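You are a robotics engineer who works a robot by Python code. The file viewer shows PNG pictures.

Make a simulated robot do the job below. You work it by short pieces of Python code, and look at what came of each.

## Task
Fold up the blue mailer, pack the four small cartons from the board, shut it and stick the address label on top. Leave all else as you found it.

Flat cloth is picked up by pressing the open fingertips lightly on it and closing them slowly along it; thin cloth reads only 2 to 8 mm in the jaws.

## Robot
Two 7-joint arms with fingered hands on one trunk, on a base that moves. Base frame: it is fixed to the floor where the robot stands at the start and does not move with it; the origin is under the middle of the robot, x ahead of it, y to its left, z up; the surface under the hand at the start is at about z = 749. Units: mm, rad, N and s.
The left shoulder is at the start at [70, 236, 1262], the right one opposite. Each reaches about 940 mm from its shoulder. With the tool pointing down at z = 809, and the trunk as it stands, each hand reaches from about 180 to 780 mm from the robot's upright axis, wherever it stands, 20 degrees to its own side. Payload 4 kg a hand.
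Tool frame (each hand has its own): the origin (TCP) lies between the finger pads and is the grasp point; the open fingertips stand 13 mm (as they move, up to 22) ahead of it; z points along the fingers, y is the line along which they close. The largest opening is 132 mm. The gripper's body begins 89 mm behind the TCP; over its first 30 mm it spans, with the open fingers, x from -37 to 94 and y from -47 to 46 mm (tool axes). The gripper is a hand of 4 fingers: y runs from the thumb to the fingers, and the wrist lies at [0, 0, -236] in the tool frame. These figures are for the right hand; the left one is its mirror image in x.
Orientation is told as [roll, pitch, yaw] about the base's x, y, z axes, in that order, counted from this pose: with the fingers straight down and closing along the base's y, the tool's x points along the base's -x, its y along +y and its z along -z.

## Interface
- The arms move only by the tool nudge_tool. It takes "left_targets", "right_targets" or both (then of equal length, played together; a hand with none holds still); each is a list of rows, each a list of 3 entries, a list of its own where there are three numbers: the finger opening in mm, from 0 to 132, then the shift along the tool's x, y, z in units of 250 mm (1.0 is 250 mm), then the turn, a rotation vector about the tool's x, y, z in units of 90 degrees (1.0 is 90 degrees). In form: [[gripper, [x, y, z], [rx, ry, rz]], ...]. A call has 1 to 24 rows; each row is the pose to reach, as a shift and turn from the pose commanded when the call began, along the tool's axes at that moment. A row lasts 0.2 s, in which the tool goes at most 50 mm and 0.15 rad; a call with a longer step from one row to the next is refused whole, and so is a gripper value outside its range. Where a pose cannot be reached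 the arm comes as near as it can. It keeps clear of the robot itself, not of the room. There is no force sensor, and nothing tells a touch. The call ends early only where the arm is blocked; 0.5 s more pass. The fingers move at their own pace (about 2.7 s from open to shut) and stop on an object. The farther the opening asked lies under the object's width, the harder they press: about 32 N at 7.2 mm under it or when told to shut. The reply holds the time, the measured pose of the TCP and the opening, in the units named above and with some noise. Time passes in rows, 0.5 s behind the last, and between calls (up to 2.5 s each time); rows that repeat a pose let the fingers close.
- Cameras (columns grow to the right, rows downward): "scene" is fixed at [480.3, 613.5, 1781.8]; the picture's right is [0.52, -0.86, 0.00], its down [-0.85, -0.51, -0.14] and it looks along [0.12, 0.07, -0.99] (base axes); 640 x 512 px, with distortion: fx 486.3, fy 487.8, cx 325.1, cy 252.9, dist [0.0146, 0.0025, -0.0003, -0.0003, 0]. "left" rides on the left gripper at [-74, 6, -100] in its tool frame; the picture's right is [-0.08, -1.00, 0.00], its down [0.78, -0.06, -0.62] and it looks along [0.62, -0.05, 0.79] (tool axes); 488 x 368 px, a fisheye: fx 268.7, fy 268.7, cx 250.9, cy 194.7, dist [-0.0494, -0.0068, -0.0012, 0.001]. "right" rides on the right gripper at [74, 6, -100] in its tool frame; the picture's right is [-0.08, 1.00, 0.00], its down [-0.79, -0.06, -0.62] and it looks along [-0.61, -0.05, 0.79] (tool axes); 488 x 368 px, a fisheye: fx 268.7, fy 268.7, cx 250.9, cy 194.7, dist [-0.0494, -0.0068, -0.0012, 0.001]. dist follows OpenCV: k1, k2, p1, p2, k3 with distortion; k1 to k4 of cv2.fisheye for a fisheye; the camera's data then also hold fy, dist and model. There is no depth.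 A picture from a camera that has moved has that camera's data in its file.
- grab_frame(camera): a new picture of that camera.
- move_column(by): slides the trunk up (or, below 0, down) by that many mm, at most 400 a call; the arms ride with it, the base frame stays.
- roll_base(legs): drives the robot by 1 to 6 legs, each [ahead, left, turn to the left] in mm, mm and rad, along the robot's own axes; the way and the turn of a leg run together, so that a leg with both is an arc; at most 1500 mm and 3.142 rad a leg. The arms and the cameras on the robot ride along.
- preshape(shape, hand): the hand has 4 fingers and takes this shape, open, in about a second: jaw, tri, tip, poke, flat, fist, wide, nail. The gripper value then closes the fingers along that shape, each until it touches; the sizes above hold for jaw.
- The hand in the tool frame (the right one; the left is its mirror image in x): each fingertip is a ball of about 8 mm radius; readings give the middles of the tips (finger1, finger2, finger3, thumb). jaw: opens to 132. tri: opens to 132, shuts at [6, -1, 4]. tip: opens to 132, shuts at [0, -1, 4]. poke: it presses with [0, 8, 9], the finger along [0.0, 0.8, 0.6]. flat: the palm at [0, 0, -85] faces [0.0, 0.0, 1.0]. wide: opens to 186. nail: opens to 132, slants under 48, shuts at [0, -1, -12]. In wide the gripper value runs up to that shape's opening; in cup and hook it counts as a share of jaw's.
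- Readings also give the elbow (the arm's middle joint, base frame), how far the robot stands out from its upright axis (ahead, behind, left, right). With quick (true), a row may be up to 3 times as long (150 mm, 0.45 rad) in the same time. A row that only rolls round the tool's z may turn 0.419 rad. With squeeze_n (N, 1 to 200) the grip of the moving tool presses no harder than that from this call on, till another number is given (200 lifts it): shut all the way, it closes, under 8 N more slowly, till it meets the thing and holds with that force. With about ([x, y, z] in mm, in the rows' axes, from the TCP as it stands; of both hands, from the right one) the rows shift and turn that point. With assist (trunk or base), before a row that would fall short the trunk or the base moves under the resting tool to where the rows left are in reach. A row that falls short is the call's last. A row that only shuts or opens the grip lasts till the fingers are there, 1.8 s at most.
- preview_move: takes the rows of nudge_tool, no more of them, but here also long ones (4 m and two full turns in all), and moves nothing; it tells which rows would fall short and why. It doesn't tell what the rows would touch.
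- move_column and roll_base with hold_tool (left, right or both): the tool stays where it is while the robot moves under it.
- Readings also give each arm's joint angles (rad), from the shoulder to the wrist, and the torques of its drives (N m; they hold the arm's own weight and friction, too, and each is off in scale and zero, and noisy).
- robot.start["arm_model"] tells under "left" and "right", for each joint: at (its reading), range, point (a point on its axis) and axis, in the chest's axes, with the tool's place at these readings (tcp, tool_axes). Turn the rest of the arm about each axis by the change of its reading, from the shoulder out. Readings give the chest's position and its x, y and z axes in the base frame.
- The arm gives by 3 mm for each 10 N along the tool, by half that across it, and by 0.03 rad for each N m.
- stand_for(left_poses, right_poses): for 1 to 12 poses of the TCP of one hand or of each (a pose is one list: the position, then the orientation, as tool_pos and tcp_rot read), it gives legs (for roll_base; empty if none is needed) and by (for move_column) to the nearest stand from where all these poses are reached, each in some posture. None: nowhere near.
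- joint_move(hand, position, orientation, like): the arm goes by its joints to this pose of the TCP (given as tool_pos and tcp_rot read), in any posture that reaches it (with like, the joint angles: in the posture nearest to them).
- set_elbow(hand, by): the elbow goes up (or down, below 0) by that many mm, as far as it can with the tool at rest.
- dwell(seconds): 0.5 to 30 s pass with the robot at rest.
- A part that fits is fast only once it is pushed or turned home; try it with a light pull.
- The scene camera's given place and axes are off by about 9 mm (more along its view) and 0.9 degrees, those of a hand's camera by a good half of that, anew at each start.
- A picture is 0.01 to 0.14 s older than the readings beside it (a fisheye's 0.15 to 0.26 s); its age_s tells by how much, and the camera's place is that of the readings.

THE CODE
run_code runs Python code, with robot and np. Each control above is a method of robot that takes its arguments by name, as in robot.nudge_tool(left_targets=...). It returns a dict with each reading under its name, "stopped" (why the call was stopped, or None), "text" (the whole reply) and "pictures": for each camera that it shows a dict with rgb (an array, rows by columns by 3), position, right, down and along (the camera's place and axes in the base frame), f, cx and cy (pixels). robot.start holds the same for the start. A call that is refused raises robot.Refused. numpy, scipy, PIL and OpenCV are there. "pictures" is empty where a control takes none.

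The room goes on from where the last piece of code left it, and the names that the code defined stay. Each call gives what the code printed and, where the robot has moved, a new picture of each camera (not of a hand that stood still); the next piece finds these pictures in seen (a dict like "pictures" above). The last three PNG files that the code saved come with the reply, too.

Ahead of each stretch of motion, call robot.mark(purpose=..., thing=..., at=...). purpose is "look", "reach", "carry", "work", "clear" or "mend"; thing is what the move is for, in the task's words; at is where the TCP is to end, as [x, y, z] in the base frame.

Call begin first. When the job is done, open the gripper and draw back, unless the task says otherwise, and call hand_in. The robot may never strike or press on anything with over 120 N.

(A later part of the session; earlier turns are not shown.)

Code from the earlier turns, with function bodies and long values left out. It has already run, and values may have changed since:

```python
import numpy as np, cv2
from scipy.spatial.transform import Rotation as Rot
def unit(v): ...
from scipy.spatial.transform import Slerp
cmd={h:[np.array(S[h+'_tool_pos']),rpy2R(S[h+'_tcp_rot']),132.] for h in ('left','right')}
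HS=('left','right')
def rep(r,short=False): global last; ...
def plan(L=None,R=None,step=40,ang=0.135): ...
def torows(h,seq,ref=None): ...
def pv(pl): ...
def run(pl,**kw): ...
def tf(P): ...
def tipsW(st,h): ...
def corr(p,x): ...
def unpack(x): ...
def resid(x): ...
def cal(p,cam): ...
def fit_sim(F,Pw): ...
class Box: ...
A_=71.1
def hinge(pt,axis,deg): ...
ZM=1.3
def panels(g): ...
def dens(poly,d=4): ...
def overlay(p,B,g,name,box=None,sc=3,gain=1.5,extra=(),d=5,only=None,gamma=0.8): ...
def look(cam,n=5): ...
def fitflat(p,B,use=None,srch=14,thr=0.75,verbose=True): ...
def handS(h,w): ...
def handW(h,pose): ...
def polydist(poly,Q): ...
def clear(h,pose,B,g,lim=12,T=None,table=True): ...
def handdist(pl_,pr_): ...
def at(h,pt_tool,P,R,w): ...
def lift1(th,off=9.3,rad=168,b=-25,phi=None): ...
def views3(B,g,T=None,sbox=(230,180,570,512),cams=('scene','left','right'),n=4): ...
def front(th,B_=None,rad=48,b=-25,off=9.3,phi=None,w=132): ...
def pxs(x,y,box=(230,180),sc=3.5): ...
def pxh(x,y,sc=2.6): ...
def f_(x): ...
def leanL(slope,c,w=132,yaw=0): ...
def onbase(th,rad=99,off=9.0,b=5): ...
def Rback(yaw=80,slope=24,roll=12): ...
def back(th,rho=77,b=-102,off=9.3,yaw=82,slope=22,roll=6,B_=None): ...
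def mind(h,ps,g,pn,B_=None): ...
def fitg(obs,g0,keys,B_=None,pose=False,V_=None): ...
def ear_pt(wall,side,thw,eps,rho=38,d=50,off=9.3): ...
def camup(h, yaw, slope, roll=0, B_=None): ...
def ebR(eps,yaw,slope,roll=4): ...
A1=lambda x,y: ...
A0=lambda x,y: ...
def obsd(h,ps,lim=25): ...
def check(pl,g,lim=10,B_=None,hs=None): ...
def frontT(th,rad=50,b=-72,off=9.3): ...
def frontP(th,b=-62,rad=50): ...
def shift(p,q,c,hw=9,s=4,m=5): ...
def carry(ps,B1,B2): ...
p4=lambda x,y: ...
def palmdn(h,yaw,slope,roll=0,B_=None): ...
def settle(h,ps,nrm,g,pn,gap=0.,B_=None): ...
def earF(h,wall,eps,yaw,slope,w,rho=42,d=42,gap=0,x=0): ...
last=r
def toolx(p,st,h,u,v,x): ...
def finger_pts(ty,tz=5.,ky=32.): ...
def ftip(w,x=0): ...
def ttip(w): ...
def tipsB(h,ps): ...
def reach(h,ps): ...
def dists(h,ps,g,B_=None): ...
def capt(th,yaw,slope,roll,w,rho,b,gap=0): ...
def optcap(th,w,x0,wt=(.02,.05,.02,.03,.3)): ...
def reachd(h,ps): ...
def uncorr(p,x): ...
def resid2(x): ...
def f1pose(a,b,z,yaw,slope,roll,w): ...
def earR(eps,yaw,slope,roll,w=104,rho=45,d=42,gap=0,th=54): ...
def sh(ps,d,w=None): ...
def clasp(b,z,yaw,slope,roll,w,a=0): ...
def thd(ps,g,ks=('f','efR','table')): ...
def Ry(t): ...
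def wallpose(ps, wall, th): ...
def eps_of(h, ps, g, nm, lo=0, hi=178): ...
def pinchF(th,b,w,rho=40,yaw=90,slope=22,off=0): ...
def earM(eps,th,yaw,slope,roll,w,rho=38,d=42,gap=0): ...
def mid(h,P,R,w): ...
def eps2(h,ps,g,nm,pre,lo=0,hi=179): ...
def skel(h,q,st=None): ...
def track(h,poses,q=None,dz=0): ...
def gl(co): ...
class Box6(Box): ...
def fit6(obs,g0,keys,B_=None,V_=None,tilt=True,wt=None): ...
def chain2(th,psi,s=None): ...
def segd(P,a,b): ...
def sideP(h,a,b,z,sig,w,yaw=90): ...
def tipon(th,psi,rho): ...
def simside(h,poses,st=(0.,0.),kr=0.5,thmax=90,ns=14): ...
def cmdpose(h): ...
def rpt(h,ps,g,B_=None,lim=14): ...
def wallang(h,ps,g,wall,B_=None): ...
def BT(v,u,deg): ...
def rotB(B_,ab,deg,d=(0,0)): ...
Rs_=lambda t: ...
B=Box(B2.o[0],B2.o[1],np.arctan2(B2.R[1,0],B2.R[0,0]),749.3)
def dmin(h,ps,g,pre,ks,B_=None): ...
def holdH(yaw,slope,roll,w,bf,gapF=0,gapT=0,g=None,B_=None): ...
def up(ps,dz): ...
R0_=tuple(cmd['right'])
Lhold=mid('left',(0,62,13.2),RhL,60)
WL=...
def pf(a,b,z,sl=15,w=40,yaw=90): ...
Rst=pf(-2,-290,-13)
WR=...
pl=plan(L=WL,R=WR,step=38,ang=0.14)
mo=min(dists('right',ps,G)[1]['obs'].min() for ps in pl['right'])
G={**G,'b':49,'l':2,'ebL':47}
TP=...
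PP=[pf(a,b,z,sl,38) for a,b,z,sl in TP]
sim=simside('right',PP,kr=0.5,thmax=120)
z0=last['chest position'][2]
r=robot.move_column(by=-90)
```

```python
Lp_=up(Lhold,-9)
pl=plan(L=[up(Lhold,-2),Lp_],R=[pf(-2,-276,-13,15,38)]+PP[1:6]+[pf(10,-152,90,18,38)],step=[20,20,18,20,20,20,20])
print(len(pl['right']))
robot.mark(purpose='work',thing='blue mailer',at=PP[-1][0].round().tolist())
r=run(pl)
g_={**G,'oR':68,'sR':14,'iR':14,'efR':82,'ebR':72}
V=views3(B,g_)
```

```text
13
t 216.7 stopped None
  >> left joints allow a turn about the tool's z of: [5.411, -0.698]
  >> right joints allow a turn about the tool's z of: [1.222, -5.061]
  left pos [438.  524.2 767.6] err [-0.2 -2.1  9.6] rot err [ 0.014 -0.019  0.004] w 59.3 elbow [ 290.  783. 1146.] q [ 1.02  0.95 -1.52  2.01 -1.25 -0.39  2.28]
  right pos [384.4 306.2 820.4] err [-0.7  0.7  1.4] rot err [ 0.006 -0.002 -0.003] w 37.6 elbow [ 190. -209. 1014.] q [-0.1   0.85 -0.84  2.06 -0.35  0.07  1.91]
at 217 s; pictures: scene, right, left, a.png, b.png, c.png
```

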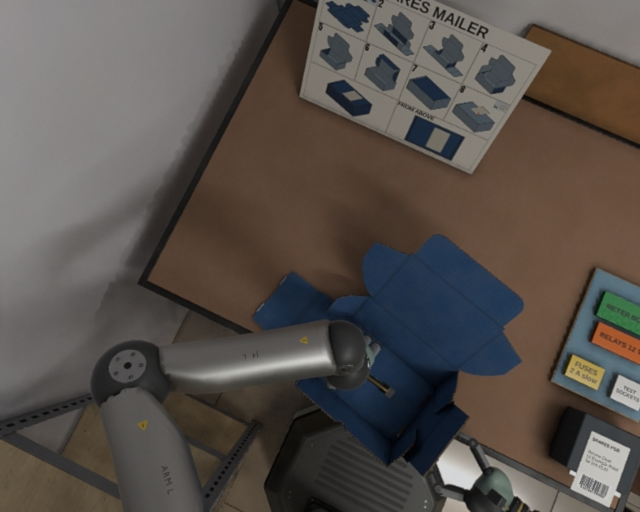

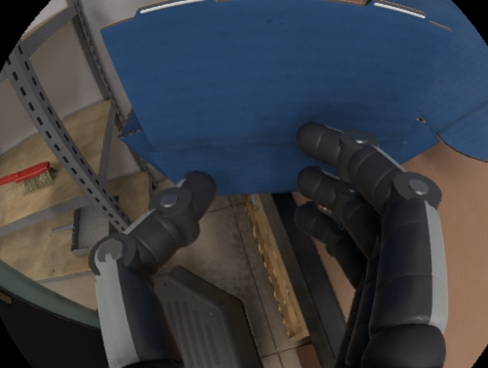

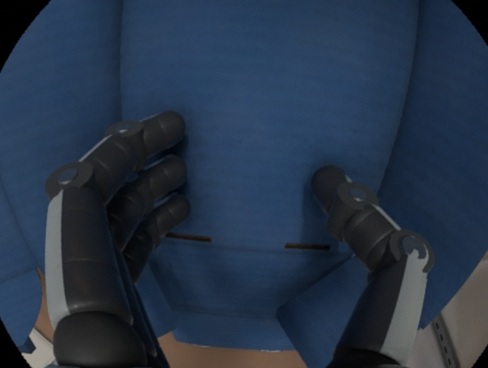

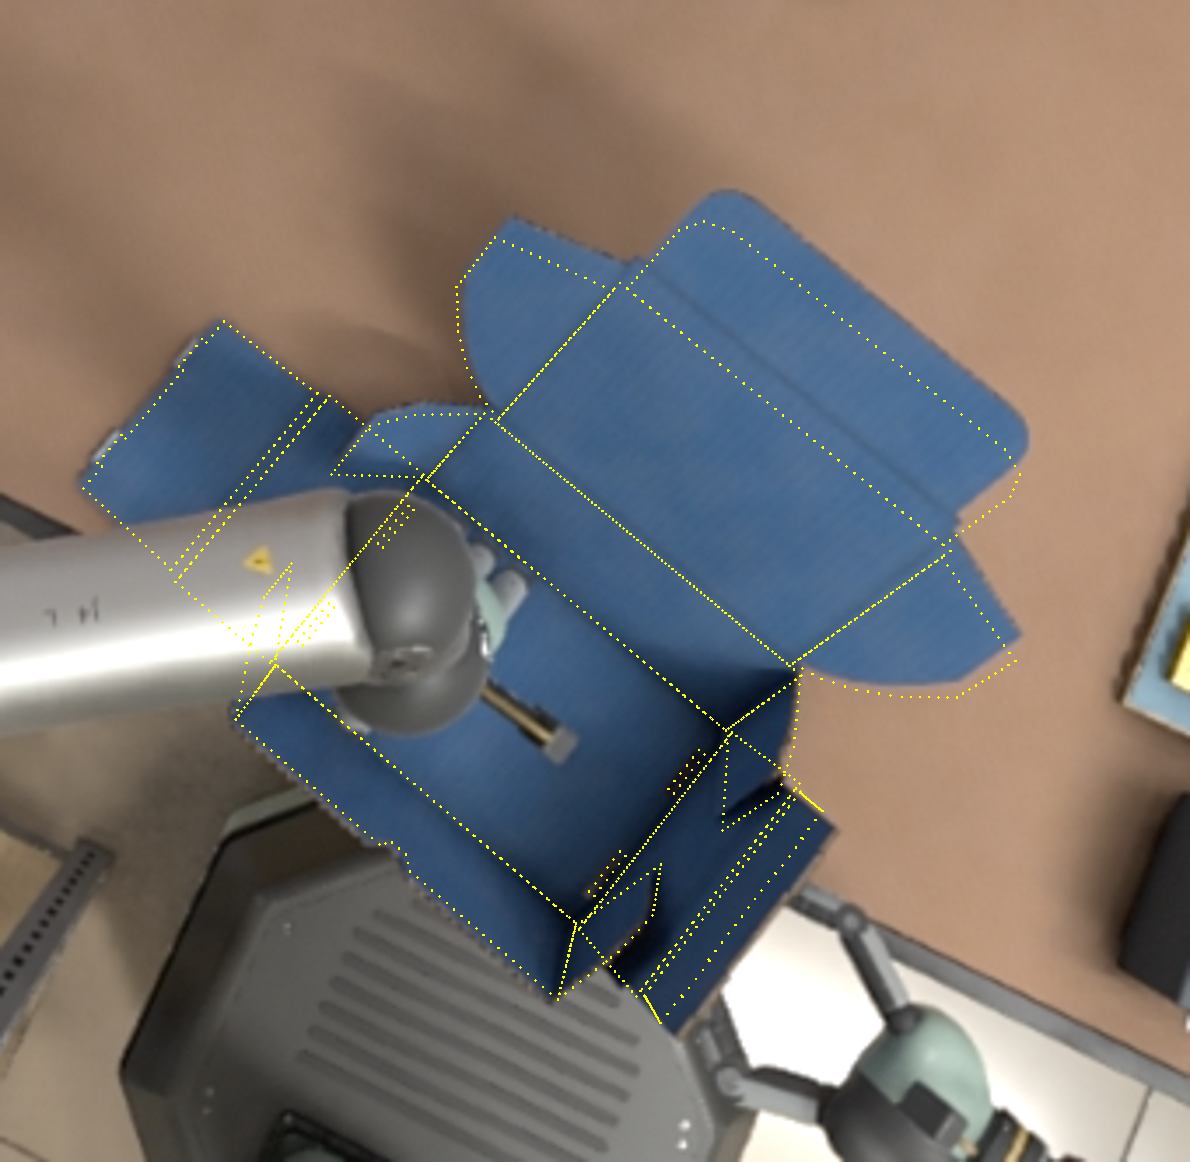

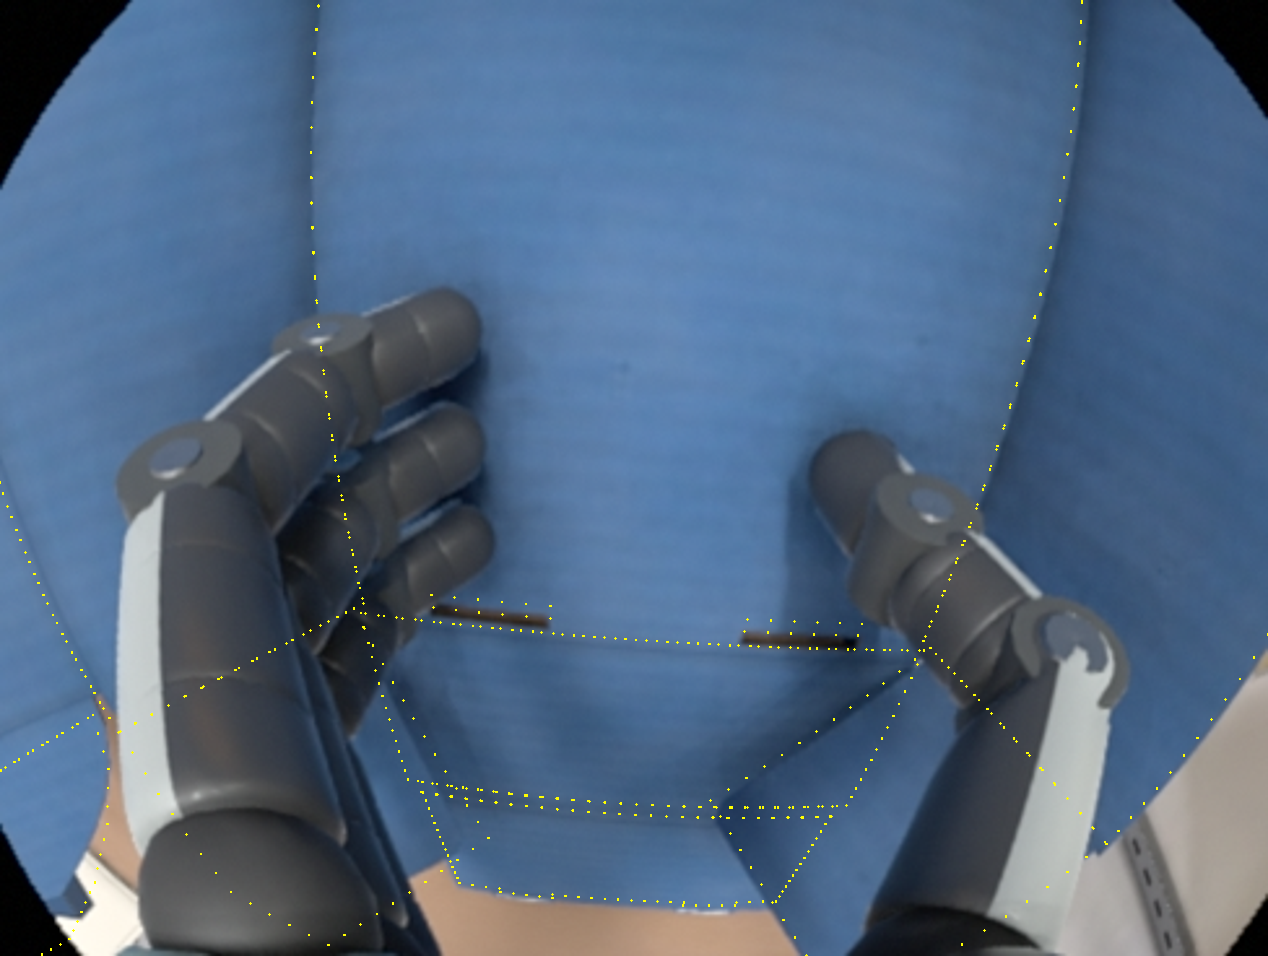

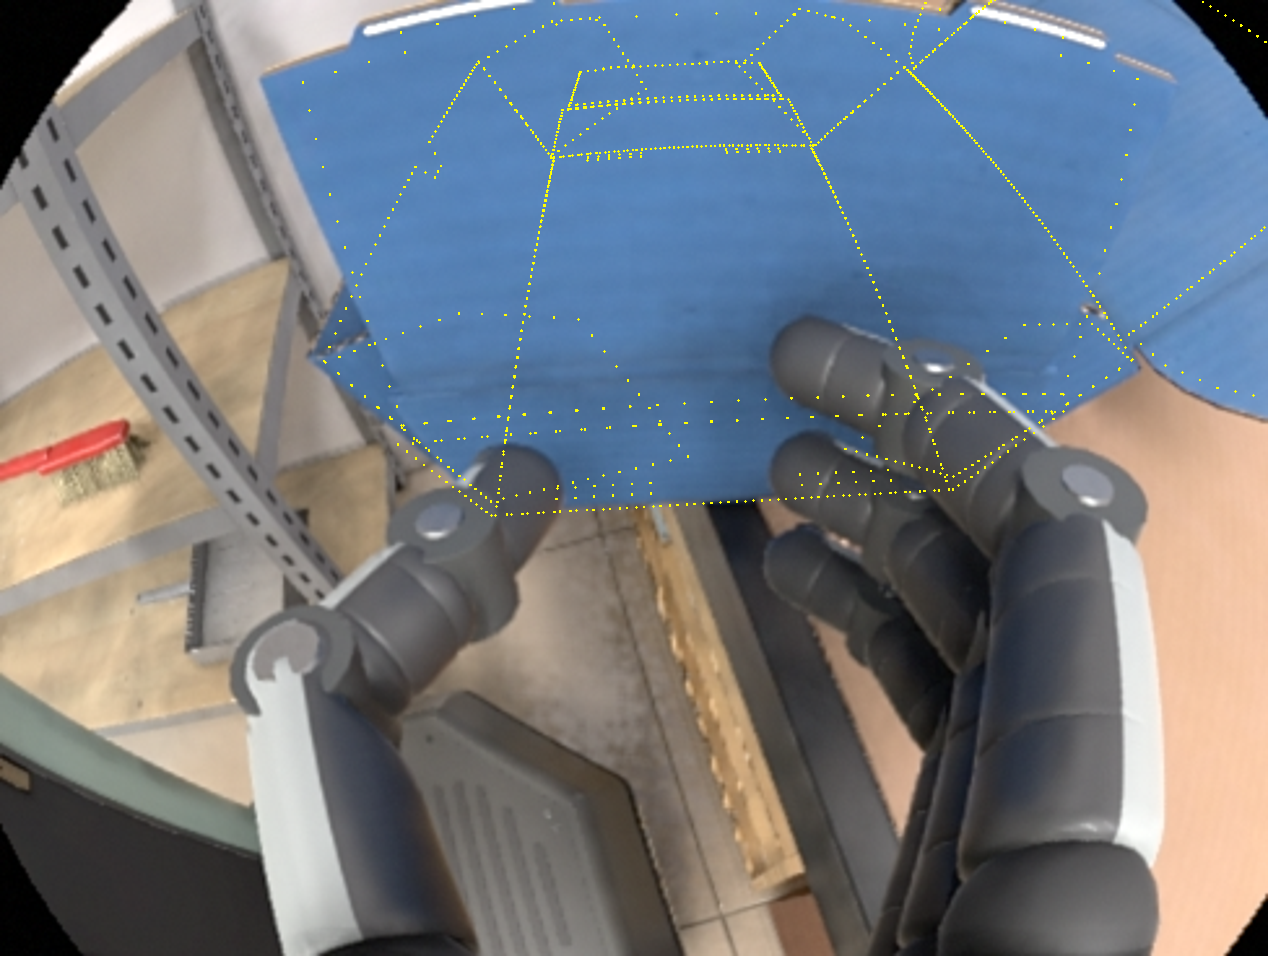

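```python
pl=plan(R=[PP[6],PP[7],pf(14,-109,69,20,38)],step=14)
pl['right']+= [pl['right'][-1]]*4
r=run(pl)
g_={**G,'oR':103,'sR':3,'iR':3,'efR':104,'ebR':104}
print(B.inv(tipsW(r,'right')).round(1))
V=views3(B,g_)
```

```text
t 218.4 stopped None
  >> right joints allow a turn about the tool's z of: [1.222, -5.236]
  left pos [437.6 524.3 768. ] err [-0.6 -2.  10. ] rot err [ 0.015 -0.023  0.003] w 60.6 elbow [ 289.  786. 1147.] q [ 1.02  0.95 -1.52  2.01 -1.25 -0.4   2.28]
  right pos [394.7 347.2 798.9] err [-1.   0.5  0.5] rot err [ 0.007 -0.003 -0.002] w 37.6 elbow [ 205. -170.  984.] q [-0.03  0.71 -0.89  1.97 -0.39 -0.02  1.88]
[[  12.5 -109.4   69.8]
 [  12.8 -116.2   47.7]
 [  13.2 -124.    26.4]
 [ -42.4 -117.1   48.9]]
at 218 s; pictures: scene, right, a.png, b.png, c.png
```

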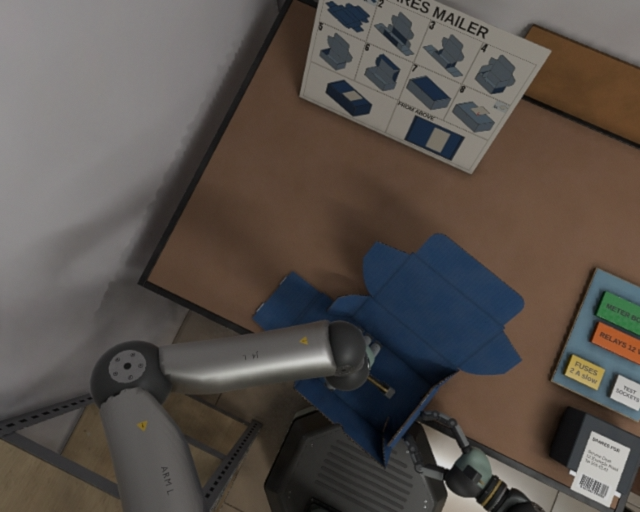

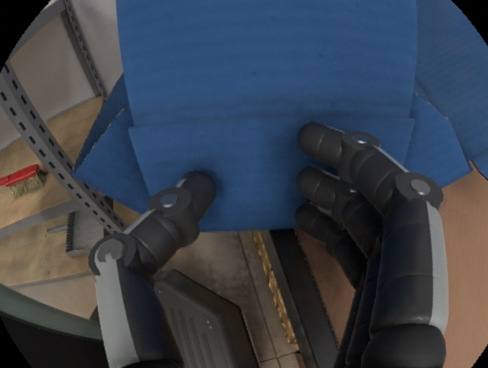

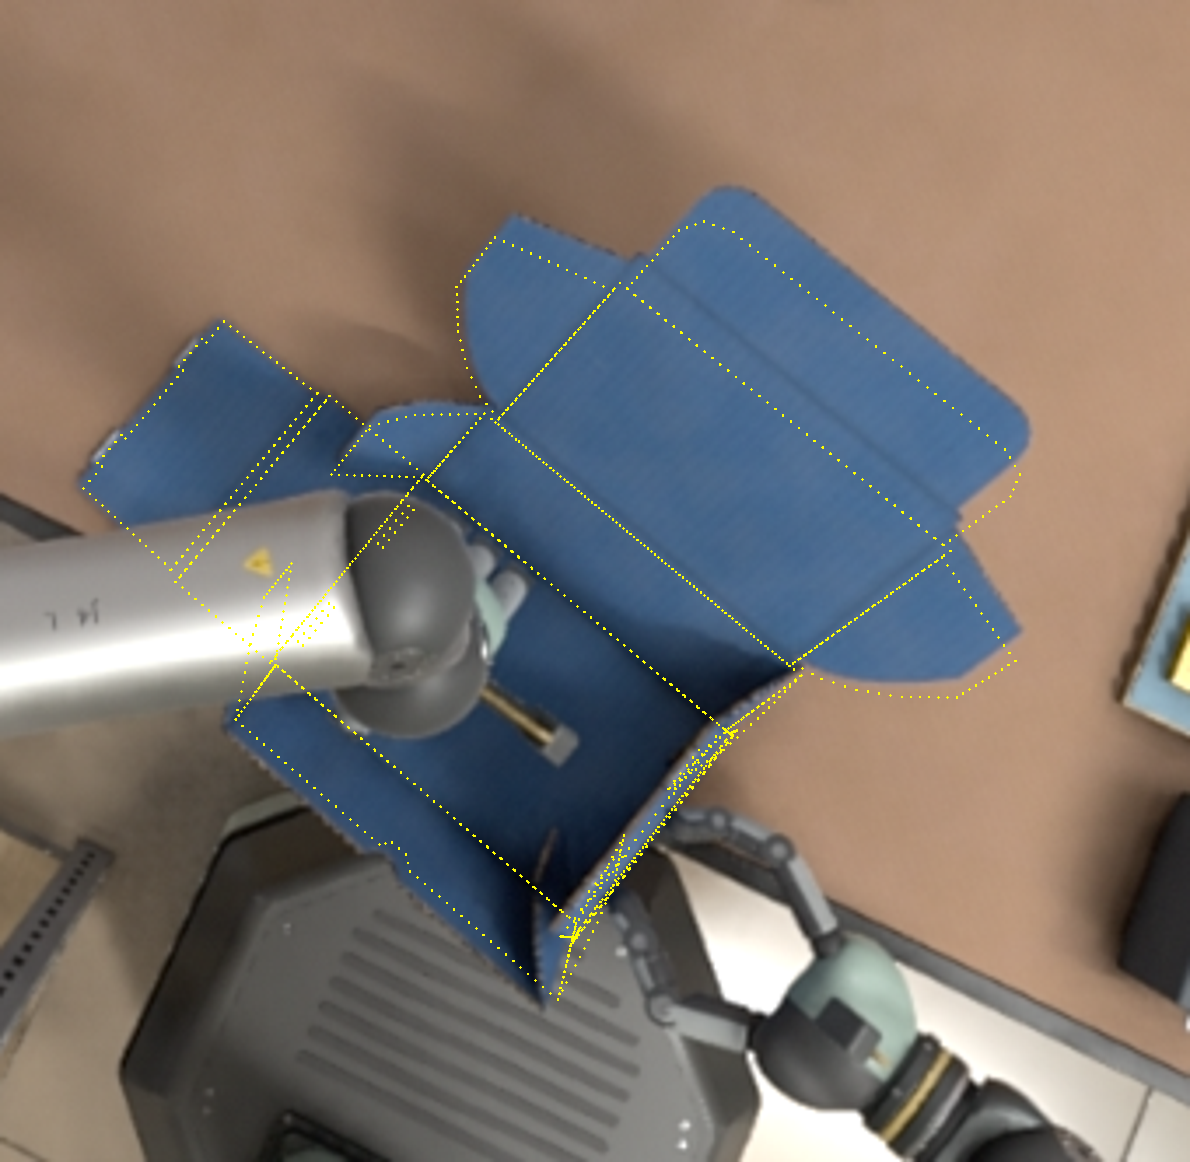

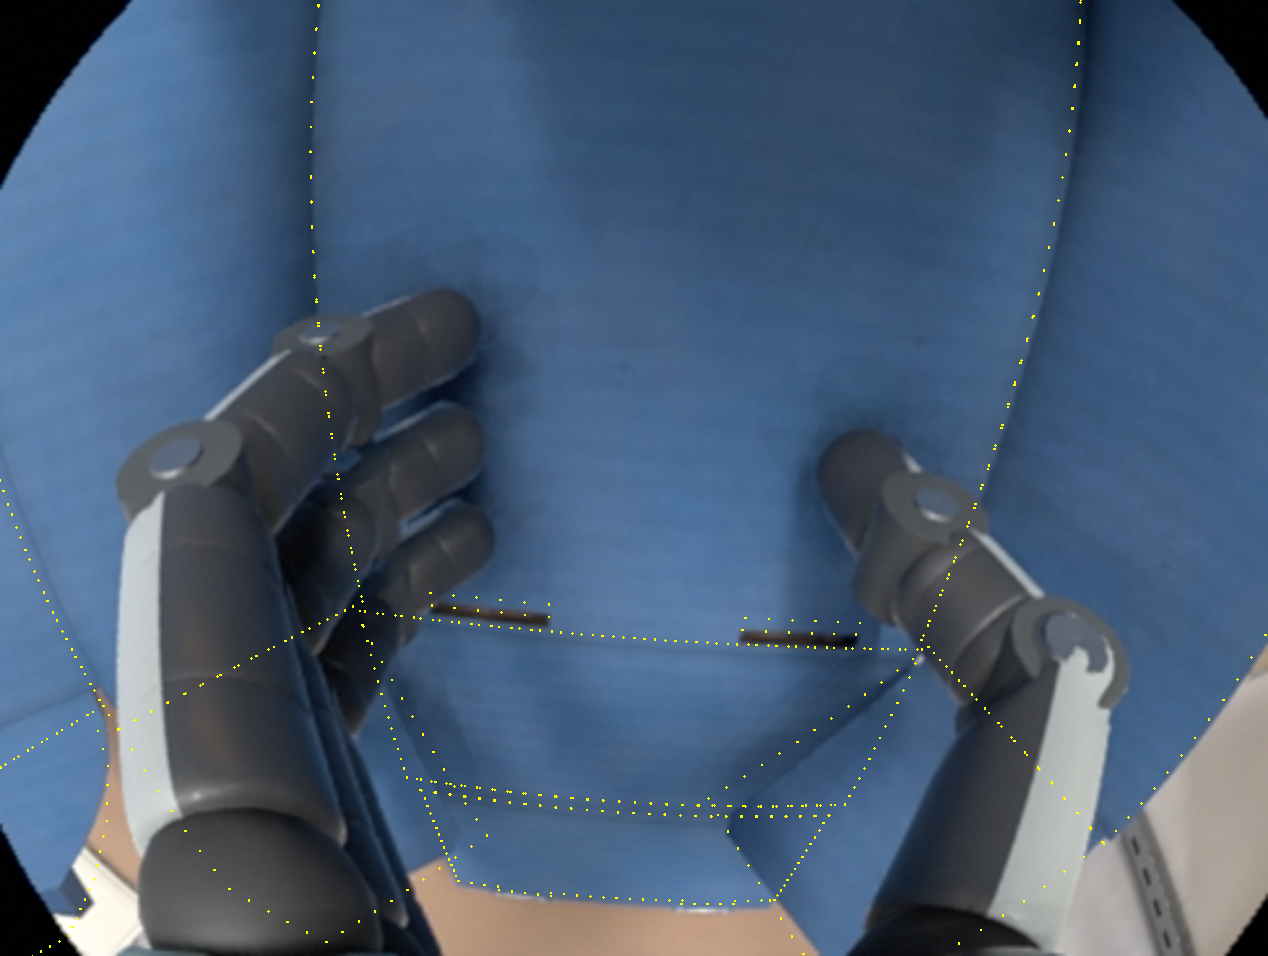

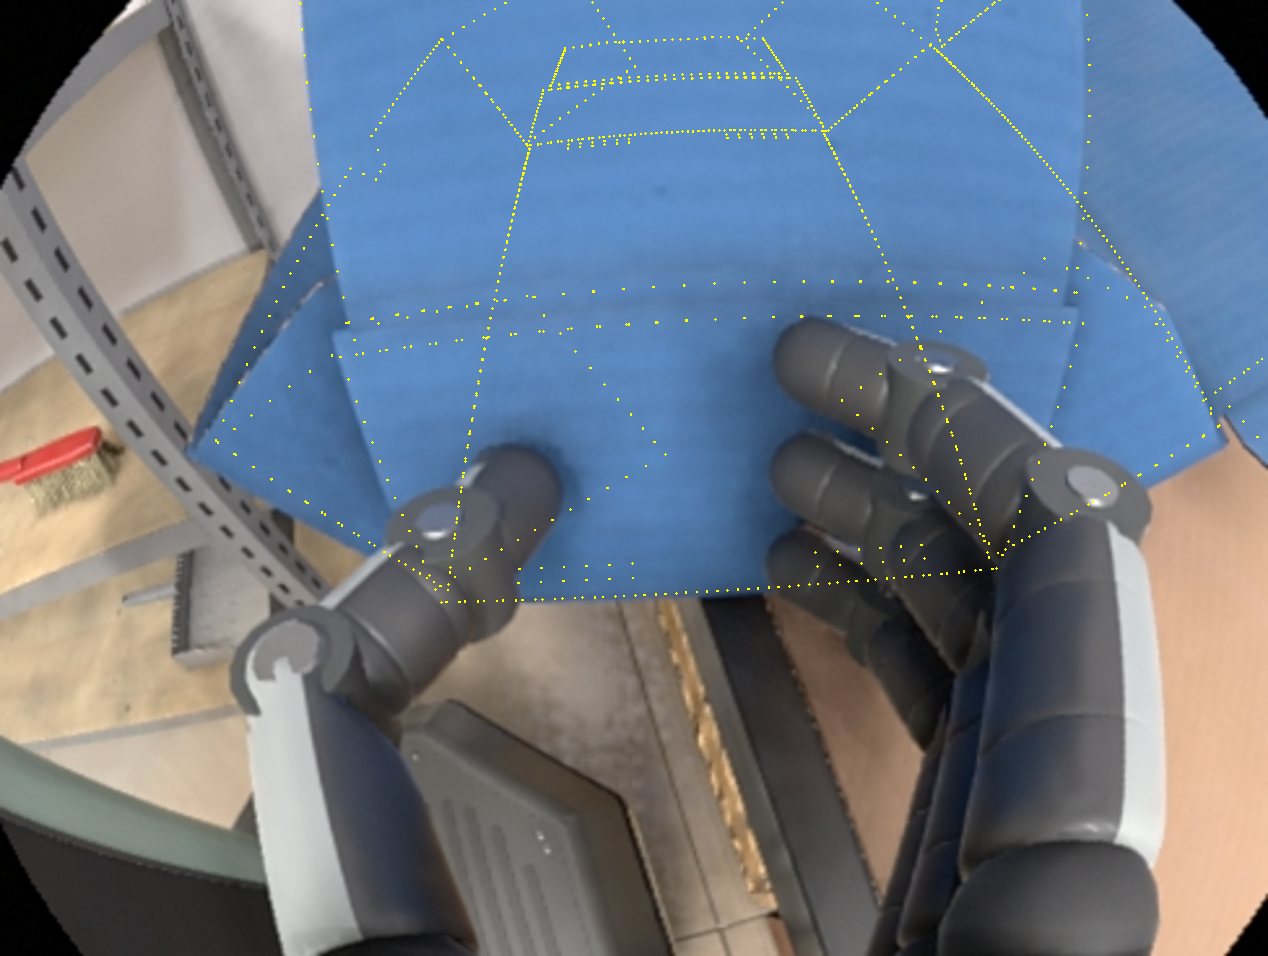

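```python
gS={**G,'f':64,'b':49,'oR':64,'sR':5,'iR':5,'efR':85,'ebR':78}
def slide(h,ps,d,g,pre,ks,gap=0.,B_=None,n=30):
    # move along d (box axes) till the named hand parts are gap from the panels; bounded steps
    B_=B_ or B; d=B_.R@unit(d); p=ps[0].copy()
    for i in range(n):
        e=dmin(h,(p,ps[1],ps[2]),g,pre,ks,B_)-gap
        if abs(e)<0.1: return (p,ps[1],ps[2])
        p=p+d*np.clip(e*.9,-5,5)
    raise RuntimeError('no contact %.1f'%e)
def stopR(f,b=82,z=32,yaw=55,slope=55,gap=0,w=38):
    ps=at('right',ftip(w,-23),B.p(-125,b,z),palmdn('right',yaw,slope),w)
    return slide('right',ps,[1,0,0],{**gS,'f':f},'',['f'],gap)
for yaw,slope in ((55,55),(60,50),(50,60),(65,60)):
    for f in (64,91):
        ps=stopR(f,yaw=yaw,slope=slope); n_,D=dists('right',ps,{**gS,'f':f}); C=B.inv(handW('right',ps)[1])
        print(yaw,slope,f,rpt('right',ps,{**gS,'f':f}),C[D['f'].argmin()].round(),tipsB('right',ps)['f3tip'],reach('right',ps)[:2])
    print(robot.preview_move(right_targets=torows('right',[stopR(64,yaw=yaw,slope=slope,gap=10),ps]))['text'][:300])
def captL(th,yaw,slope,roll,w,rho,b,gap=0):
    t=np.radians(th); nrm=np.array([np.sin(t),0,-np.cos(t)])
    c=np.array([A_,b,ZM])+rho*np.array([np.cos(t),0,np.sin(t)])+22*nrm
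    return slide('left',at('left',ftip(w,-23),B.p(c),camup('left',yaw,slope,roll),w),-nrm,{**gS,'b':th},'f',['b','ebL'],gap)
CL=[(49,90,18,-32,106,69,92),(60,90,17,-27,106,69,92),(70,90,16,-22,106,69,92),(80,90,15,-18,106,69,92),(90,90,15,-15,106,70,92)]
for c in CL:
    ps=captL(*c); print(c,rpt('left',ps,{**gS,'b':c[0],'f':64 if c[0]<55 else 91},lim=16),tipsB('left',ps),reach('left',ps)[:2])
```

```text
55 55 64 f3/f:0 [-114.   79.   64.] [-112.0, 82.0, 32.0] (466, 0.0)
55 55 91 f3/f:0 [-81.  81.  56.] [-80.0, 82.0, 32.0] (463, 0.0001)
every row is in reach
right fingertips at the last pose, as now bent (base frame): [[327.0, 591.0, 781.0], [344.0, 575.0, 781.0], [360.0, 559.0, 781.0], [312.0, 542.0, 750.0]]
60 50 64 f3/f:0 [-114.   76.   63.] [-110.0, 82.0, 32.0] (451, 0.0)
60 50 91 f3tip/f:0 [-80.  82.  32.] [-80.0, 82.0, 32.0] (448, 0.0003)
every row is in reach
right fingertips at the last pose, as now bent (base frame): [[325.0, 588.0, 781.0], [343.0, 573.0, 781.0], [361.0, 559.0, 781.0], [316.0, 540.0, 746.0]]
50 60 64 f3/f:0 [-114.   81.   64.] [-113.0, 82.0, 32.0] (483, 0.0)
50 60 91 f3/f:0 [-81.  83.  56.] [-82.0, 82.0, 32.0] (481, 0.0003)
right hand would fall short: row 1, 2 (row 1: the arm would meet the robot's body; short by 16.0 mm and 0.087 rad; no clear posture reaches the last pose from here; it does with the base 71.0 mm ahead and 71.0 to the left; it does with the tool turned by [0.0, 0.244, 0.087] rad about the base axes; 
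65 60 64 f3/f:0 [-114.   81.   64.] [-114.0, 82.0, 32.0] (453, 0.0)
65 60 91 f3/f:0 [-81.  83.  56.] [-81.0, 82.0, 32.0] (453, 0.0)
every row is in reach
right fingertips at the last pose, as now bent (base frame): [[321.0, 585.0, 781.0], [340.0, 572.0, 781.0], [359.0, 559.0, 781.0], [313.0, 532.0, 754.0]]
(49, 90, 18, -32, 106, 69, 92) f1/wL:-2 f3tip/table:-1 f1/b:0 f1/ebL:0 f1/l:2 {'f1tip': [127.0, 92.0, 44.0], 'f2tip': [115.0, 98.0, 25.0], 'f3tip': [103.0, 104.0, 7.0], 'thtip': [10.0, 79.0, 88.0]} (660, 0.0)
(60, 90, 17, -27, 106, 69, 92) f1/wL:-2 f1/b:0 f1/ebL:0 f1/l:1 f3tip/table:7 {'f1tip': [117.0, 92.0, 54.0], 'f2tip': [107.0, 98.0, 35.0], 'f3tip': [96.0, 104.0, 15.0], 'thtip': [-4.0, 82.0, 89.0]} (656, 0.0)
(70, 90, 16, -22, 106, 69, 92) f1/wL:-1 f3/b:0 f3/ebL:0 f1/l:2 f3tip/table:13 {'f1tip': [107.0, 92.0, 62.0], 'f2tip': [98.0, 98.0, 41.0], 'f3tip': [90.0, 104.0, 21.0], 'thtip': [-17.0, 86.0, 86.0]} (654, 0.0)
(80, 90, 15, -18, 106, 69, 92) f3/b:0 f3/ebL:0 f1/wL:4 f1/l:7 th/efL:13 {'f1tip': [100.0, 92.0, 66.0], 'f2tip': [92.0, 98.0, 45.0], 'f3tip': [85.0, 103.0, 24.0], 'thtip': [-25.0, 89.0, 82.0]} (655, 0.0)
(90, 90, 15, -15, 106, 70, 92) cam/wL:-4 f3/b:0 f3/ebL:0 th/efL:9 f1/l:12 {'f1tip': [93.0, 92.0, 71.0], 'f2tip': [87.0, 98.0, 50.0], 'f3tip': [81.0, 103.0, 28.0], 'thtip': [-33.0, 90.0, 81.0]} (651, 0.0004)
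at 218 s; pictures: scene
```

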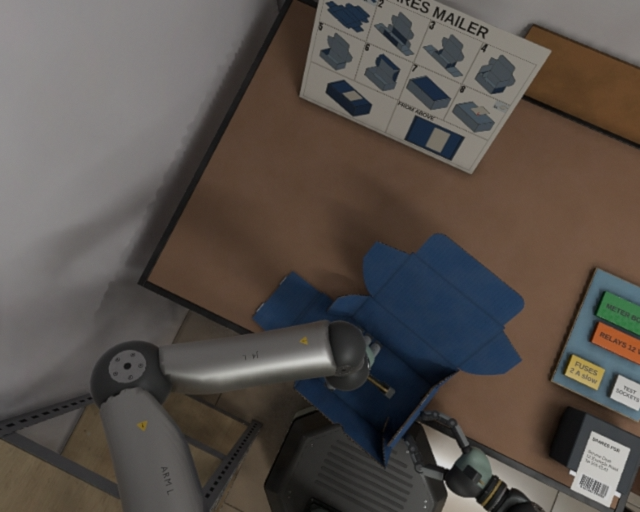

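```python
Rpush=pf(14,-95,62,35,38)
RS0=stopR(64,yaw=62,slope=54,z=34,gap=9); RS1=stopR(91,yaw=62,slope=54,z=34)
sl_=Slerp([0,1],Rot.from_matrix([Rpush[1],RS0[1]])); Rs_=lambda t:sl_(t).as_matrix()
WR1=[Rpush]
WR2=[pf(12,-132,72,35,38),(pf(-2,-178,70,35,38)[0],Rs_(0.08),38),(B.p(-110,-185,62),Rs_(0.35),38),(B.p(-150,-110,50),Rs_(0.6),38),(B.p(-150,-10,32),Rs_(0.85),38),RS0]
def fL(a,b,z,yaw,slope,roll,w=106): return at('left',ftip(w,-23),B.p(a,b,z),camup('left',yaw,slope,roll),w)
Lpre=fL(136,150,50,86,22,-40)
WL2=[None,None,mid('left',(2,66,92),camup('left',90,76,-3),70),fL(75,128,142,88,54,-15,88),fL(118,168,100,84,35,-32,102),Lpre]
p1=plan(R=WR1,step=6); p1['right']+=[Rpush]*6
sv={h:list(cmd[h]) for h in HS}; cmd['right']=list(Rpush)
p2=plan(L=WL2,R=WR2,step=[20,28,45,45,45,40],ang=0.14)
for h in HS: cmd[h]=sv[h]
for ps in p1['right'][:3]: s=simside('right',[PP[-1],ps],st=(104.,0.),thmax=140)[-1]; print(s, rpt('left',Lp_,{**gS,'oR':s[0],'sR':6,'iR':6},lim=30))
for i in range(len(p2['left'])):
    print(i,'L:',rpt('left',p2['left'][i],{**gS,'b':46},lim=18),reach('left',p2['left'][i])[0],'| R:',rpt('right',p2['right'][i],gS,lim=18),handdist(p2['left'][i],p2['right'][i])[2])
pv(p2)
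```

```text
(np.float64(112.25), np.float64(0.0), 'f1tip', 8.6, 0, 'f1tip', -0.0) f3tip/base:-9 f3tip/table:-7 f3/b:19 th/f:22 f3/oL:24 cam/iR:27
(np.float64(119.0), np.float64(0.0), 'f1tip', 9.8, 0, 'f1tip', -0.2) f3tip/base:-9 f3tip/table:-7 cam/iR:9 f3/b:19 th/f:22 f3/oL:24
(np.float64(119.0), np.float64(0.0), 'f1tip', 9.8, 0, 'f1tip', -0.2) f3tip/base:-9 f3tip/table:-7 cam/iR:9 f3/b:19 th/f:22 f3/oL:24
0 L: f3tip/base:-9 f3tip/table:-7 383 | R: f2/oR:-10 f1/iR:-9 th/sR:-8 f2/ebR:-1 thtip/efR:-1 96
1 L: f3tip/base:-9 f3tip/table:-7 383 | R: f1/iR:-9 f2tip/oR:-8 f2/sR:-1 f2tip/ebR:12 thtip/efR:18 111
2 L: f3tip/base:-9 f3tip/table:-7 383 | R: f1tip/sR:-8 f1tip/iR:-6 f1tip/oR:-4 132
3 L: f3tip/base:-9 f3tip/table:-7 383 | R: f1tip/iR:13 f1tip/sR:14 f1tip/oR:16 153
4 L:  375 | R: f1tip/iR:7 f1tip/sR:8 f1tip/oR:11 168
5 L:  371 | R: f1tip/iR:1 f1tip/sR:3 f1tip/oR:8 189
6 L:  368 | R: f1/iR:8 f1/sR:18 f2tip/oR:18 213
7 L:  394 | R: f2/iR:9 f2/oR:12 f2/sR:12 f1tip/f:18 f1tip/efR:18 213
8 L:  421 | R: f3/oR:5 f3/sR:7 f3/iR:7 f1tip/f:8 f1tip/efR:9 215
9 L:  451 | R: f2/f:1 f2/efR:2 f3/iR:13 f3/oR:15 f3/sR:17 217
10 L:  480 | R: f3/f:-6 f3/efR:-6 221
11 L:  510 | R: f3/f:-6 f3/efR:13 207
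12 L: f3tip/ebL:13 539 | R: f3/f:-5 196
13 L: f3tip/ebL:15 566 | R: f3/f:-3 189
14 L:  591 | R: f3/f:-1 179
15 L: f1tip/wL:14 615 | R: f3/f:2 161
16 L: f1tip/wL:7 640 | R: f3/f:5 149
17 L: f3tip/table:9 f1tip/wL:13 664 | R: f3/f:9 145
18 rows; every row is in reach
left fingertips at the last pose, as now bent (base frame): [[568.0, 587.0, 813.0], [554.0, 595.0, 796.0], [539.0, 603.0, 780.0], [493.0, 583.0, 844.0]]
right fingertips at the last pose, as now bent (base frame): [[283.0, 593.0, 783.0], [301.0, 579.0, 783.0], [320.0, 565.0, 783.0], [274.0, 543.0, 751.0]]
at 218 s; pictures: scene
```

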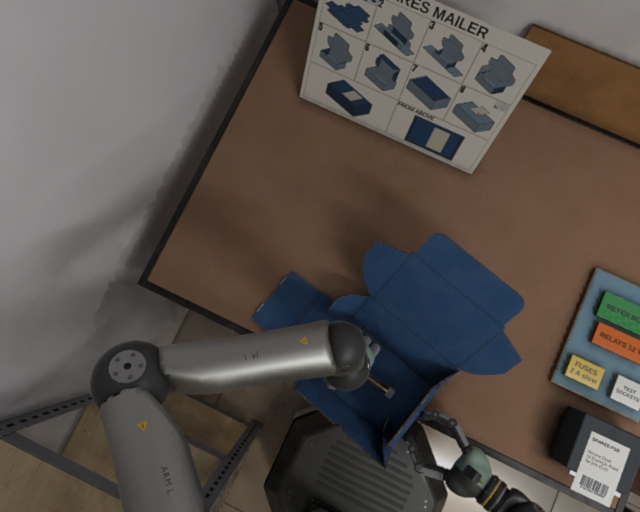

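```python
WR2=[pf(12,-132,72,35,38),(pf(-2,-182,68,35,38)[0],Rs_(0.08),38),(B.p(-125,-200,56),Rs_(0.4),38),(B.p(-172,-125,42),Rs_(0.65),38),(B.p(-166,-10,28),Rs_(0.88),38),RS0]
WL2=[None,None,mid('left',(2,66,94),camup('left',90,76,-3),70),fL(75,128,148,88,54,-15,88),fL(116,172,104,84,35,-32,102),Lpre]
cmd['right']=list(Rpush)
p2=plan(L=WL2,R=WR2,step=[20,28,45,45,45,40],ang=0.14)
for h in HS: cmd[h]=sv[h]
for i in range(3,len(p2['left'])):
    print(i,'L:',rpt('left',p2['left'][i],{**gS,'b':46},lim=18),'| R:',rpt('right',p2['right'][i],gS,lim=18))
pv(p2)
```

```text
3 L: f3tip/base:-9 f3tip/table:-7 | R: f1tip/iR:18 f1tip/sR:18
4 L:  | R: f1tip/iR:15 f1tip/sR:15 f1tip/oR:18
5 L:  | R: f1tip/iR:13 f1tip/sR:14 f1tip/oR:16
6 L:  | R: 
7 L:  | R: 
8 L:  | R: 
9 L:  | R: 
10 L:  | R: 
11 L:  | R: f3/f:15
12 L:  | R: f3/f:15
13 L: f3tip/ebL:18 | R: f3/f:15
14 L:  | R: f3/f:16
15 L: f1tip/wL:17 | R: f3/f:14
16 L: f1tip/wL:8 | R: f3/f:11
17 L: f3tip/table:9 f1tip/wL:13 | R: f3/f:9
18 rows; every row is in reach
left fingertips at the last pose, as now bent (base frame): [[568.0, 587.0, 813.0], [554.0, 595.0, 796.0], [539.0, 603.0, 780.0], [493.0, 583.0, 844.0]]
right fingertips at the last pose, as now bent (base frame): [[283.0, 593.0, 783.0], [301.0, 579.0, 783.0], [320.0, 565.0, 783.0], [274.0, 543.0, 751.0]]
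at 218 s; pictures: scene
```

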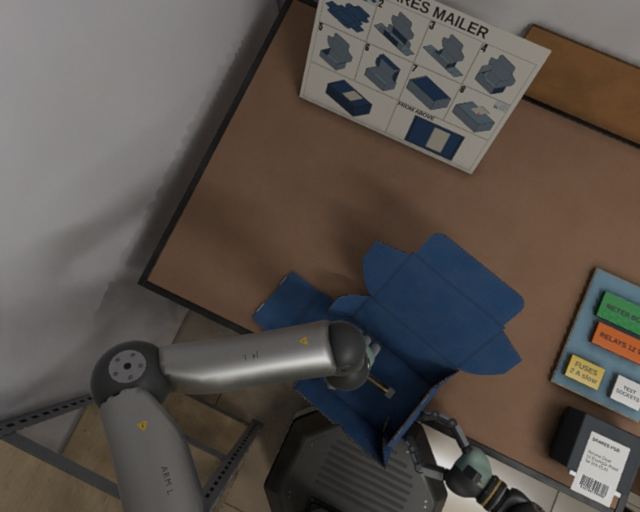

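```python
r=run(p1)
V1=views3(B,{**G,'oR':118,'sR':3,'iR':3,'efR':125,'ebR':125,'f':55,'b':42},cams=('scene',))
r=run({'right':p2['right'][:4]})
V=views3(B,gS,cams=('left','scene','right')); overlay(V1['scene'],B,None,'a.png',box=(230,180,570,512),sc=3.5,gain=1.6);
```

```text
t 220.1 stopped None
  >> right joints allow a turn about the tool's z of: [1.222, -5.411]
  left pos [439.2 526.1 767.4] err [ 1.  -0.2  9.4] rot err [ 0.017 -0.022  0.005] w 60.7 elbow [ 290.  787. 1148.] q [ 1.02  0.95 -1.52  2.01 -1.25 -0.4   2.28]
  right pos [396.7 355.  798.4] err [-0.4 -0.8  3.1] rot err [ 0.005 -0.007 -0.01 ] w 37.5 elbow [ 228. -158.  976.] q [ 0.08  0.67 -0.92  2.09 -0.53 -0.42  2.04]
t 221.4 stopped None
  >> right joints allow a turn about the tool's z of: [1.047, -5.061]
  left pos [439.1 526.1 767.2] err [ 0.9 -0.2  9.2] rot err [ 0.015 -0.021  0.005] w 60.7 elbow [ 292.  787. 1147.] q [ 1.02  0.96 -1.52  2.01 -1.25 -0.4   2.28]
  right pos [367.9 273.1 801.6] err [0.2 0.7 0.3] rot err [ 0.002 -0.001 -0.001] w 37.6 elbow [ 205. -227. 1036.] q [-0.04  0.92 -0.86  2.23 -0.48 -0.34  1.96]
at 221 s; pictures: scene, right, b.png, c.png, a.png
```

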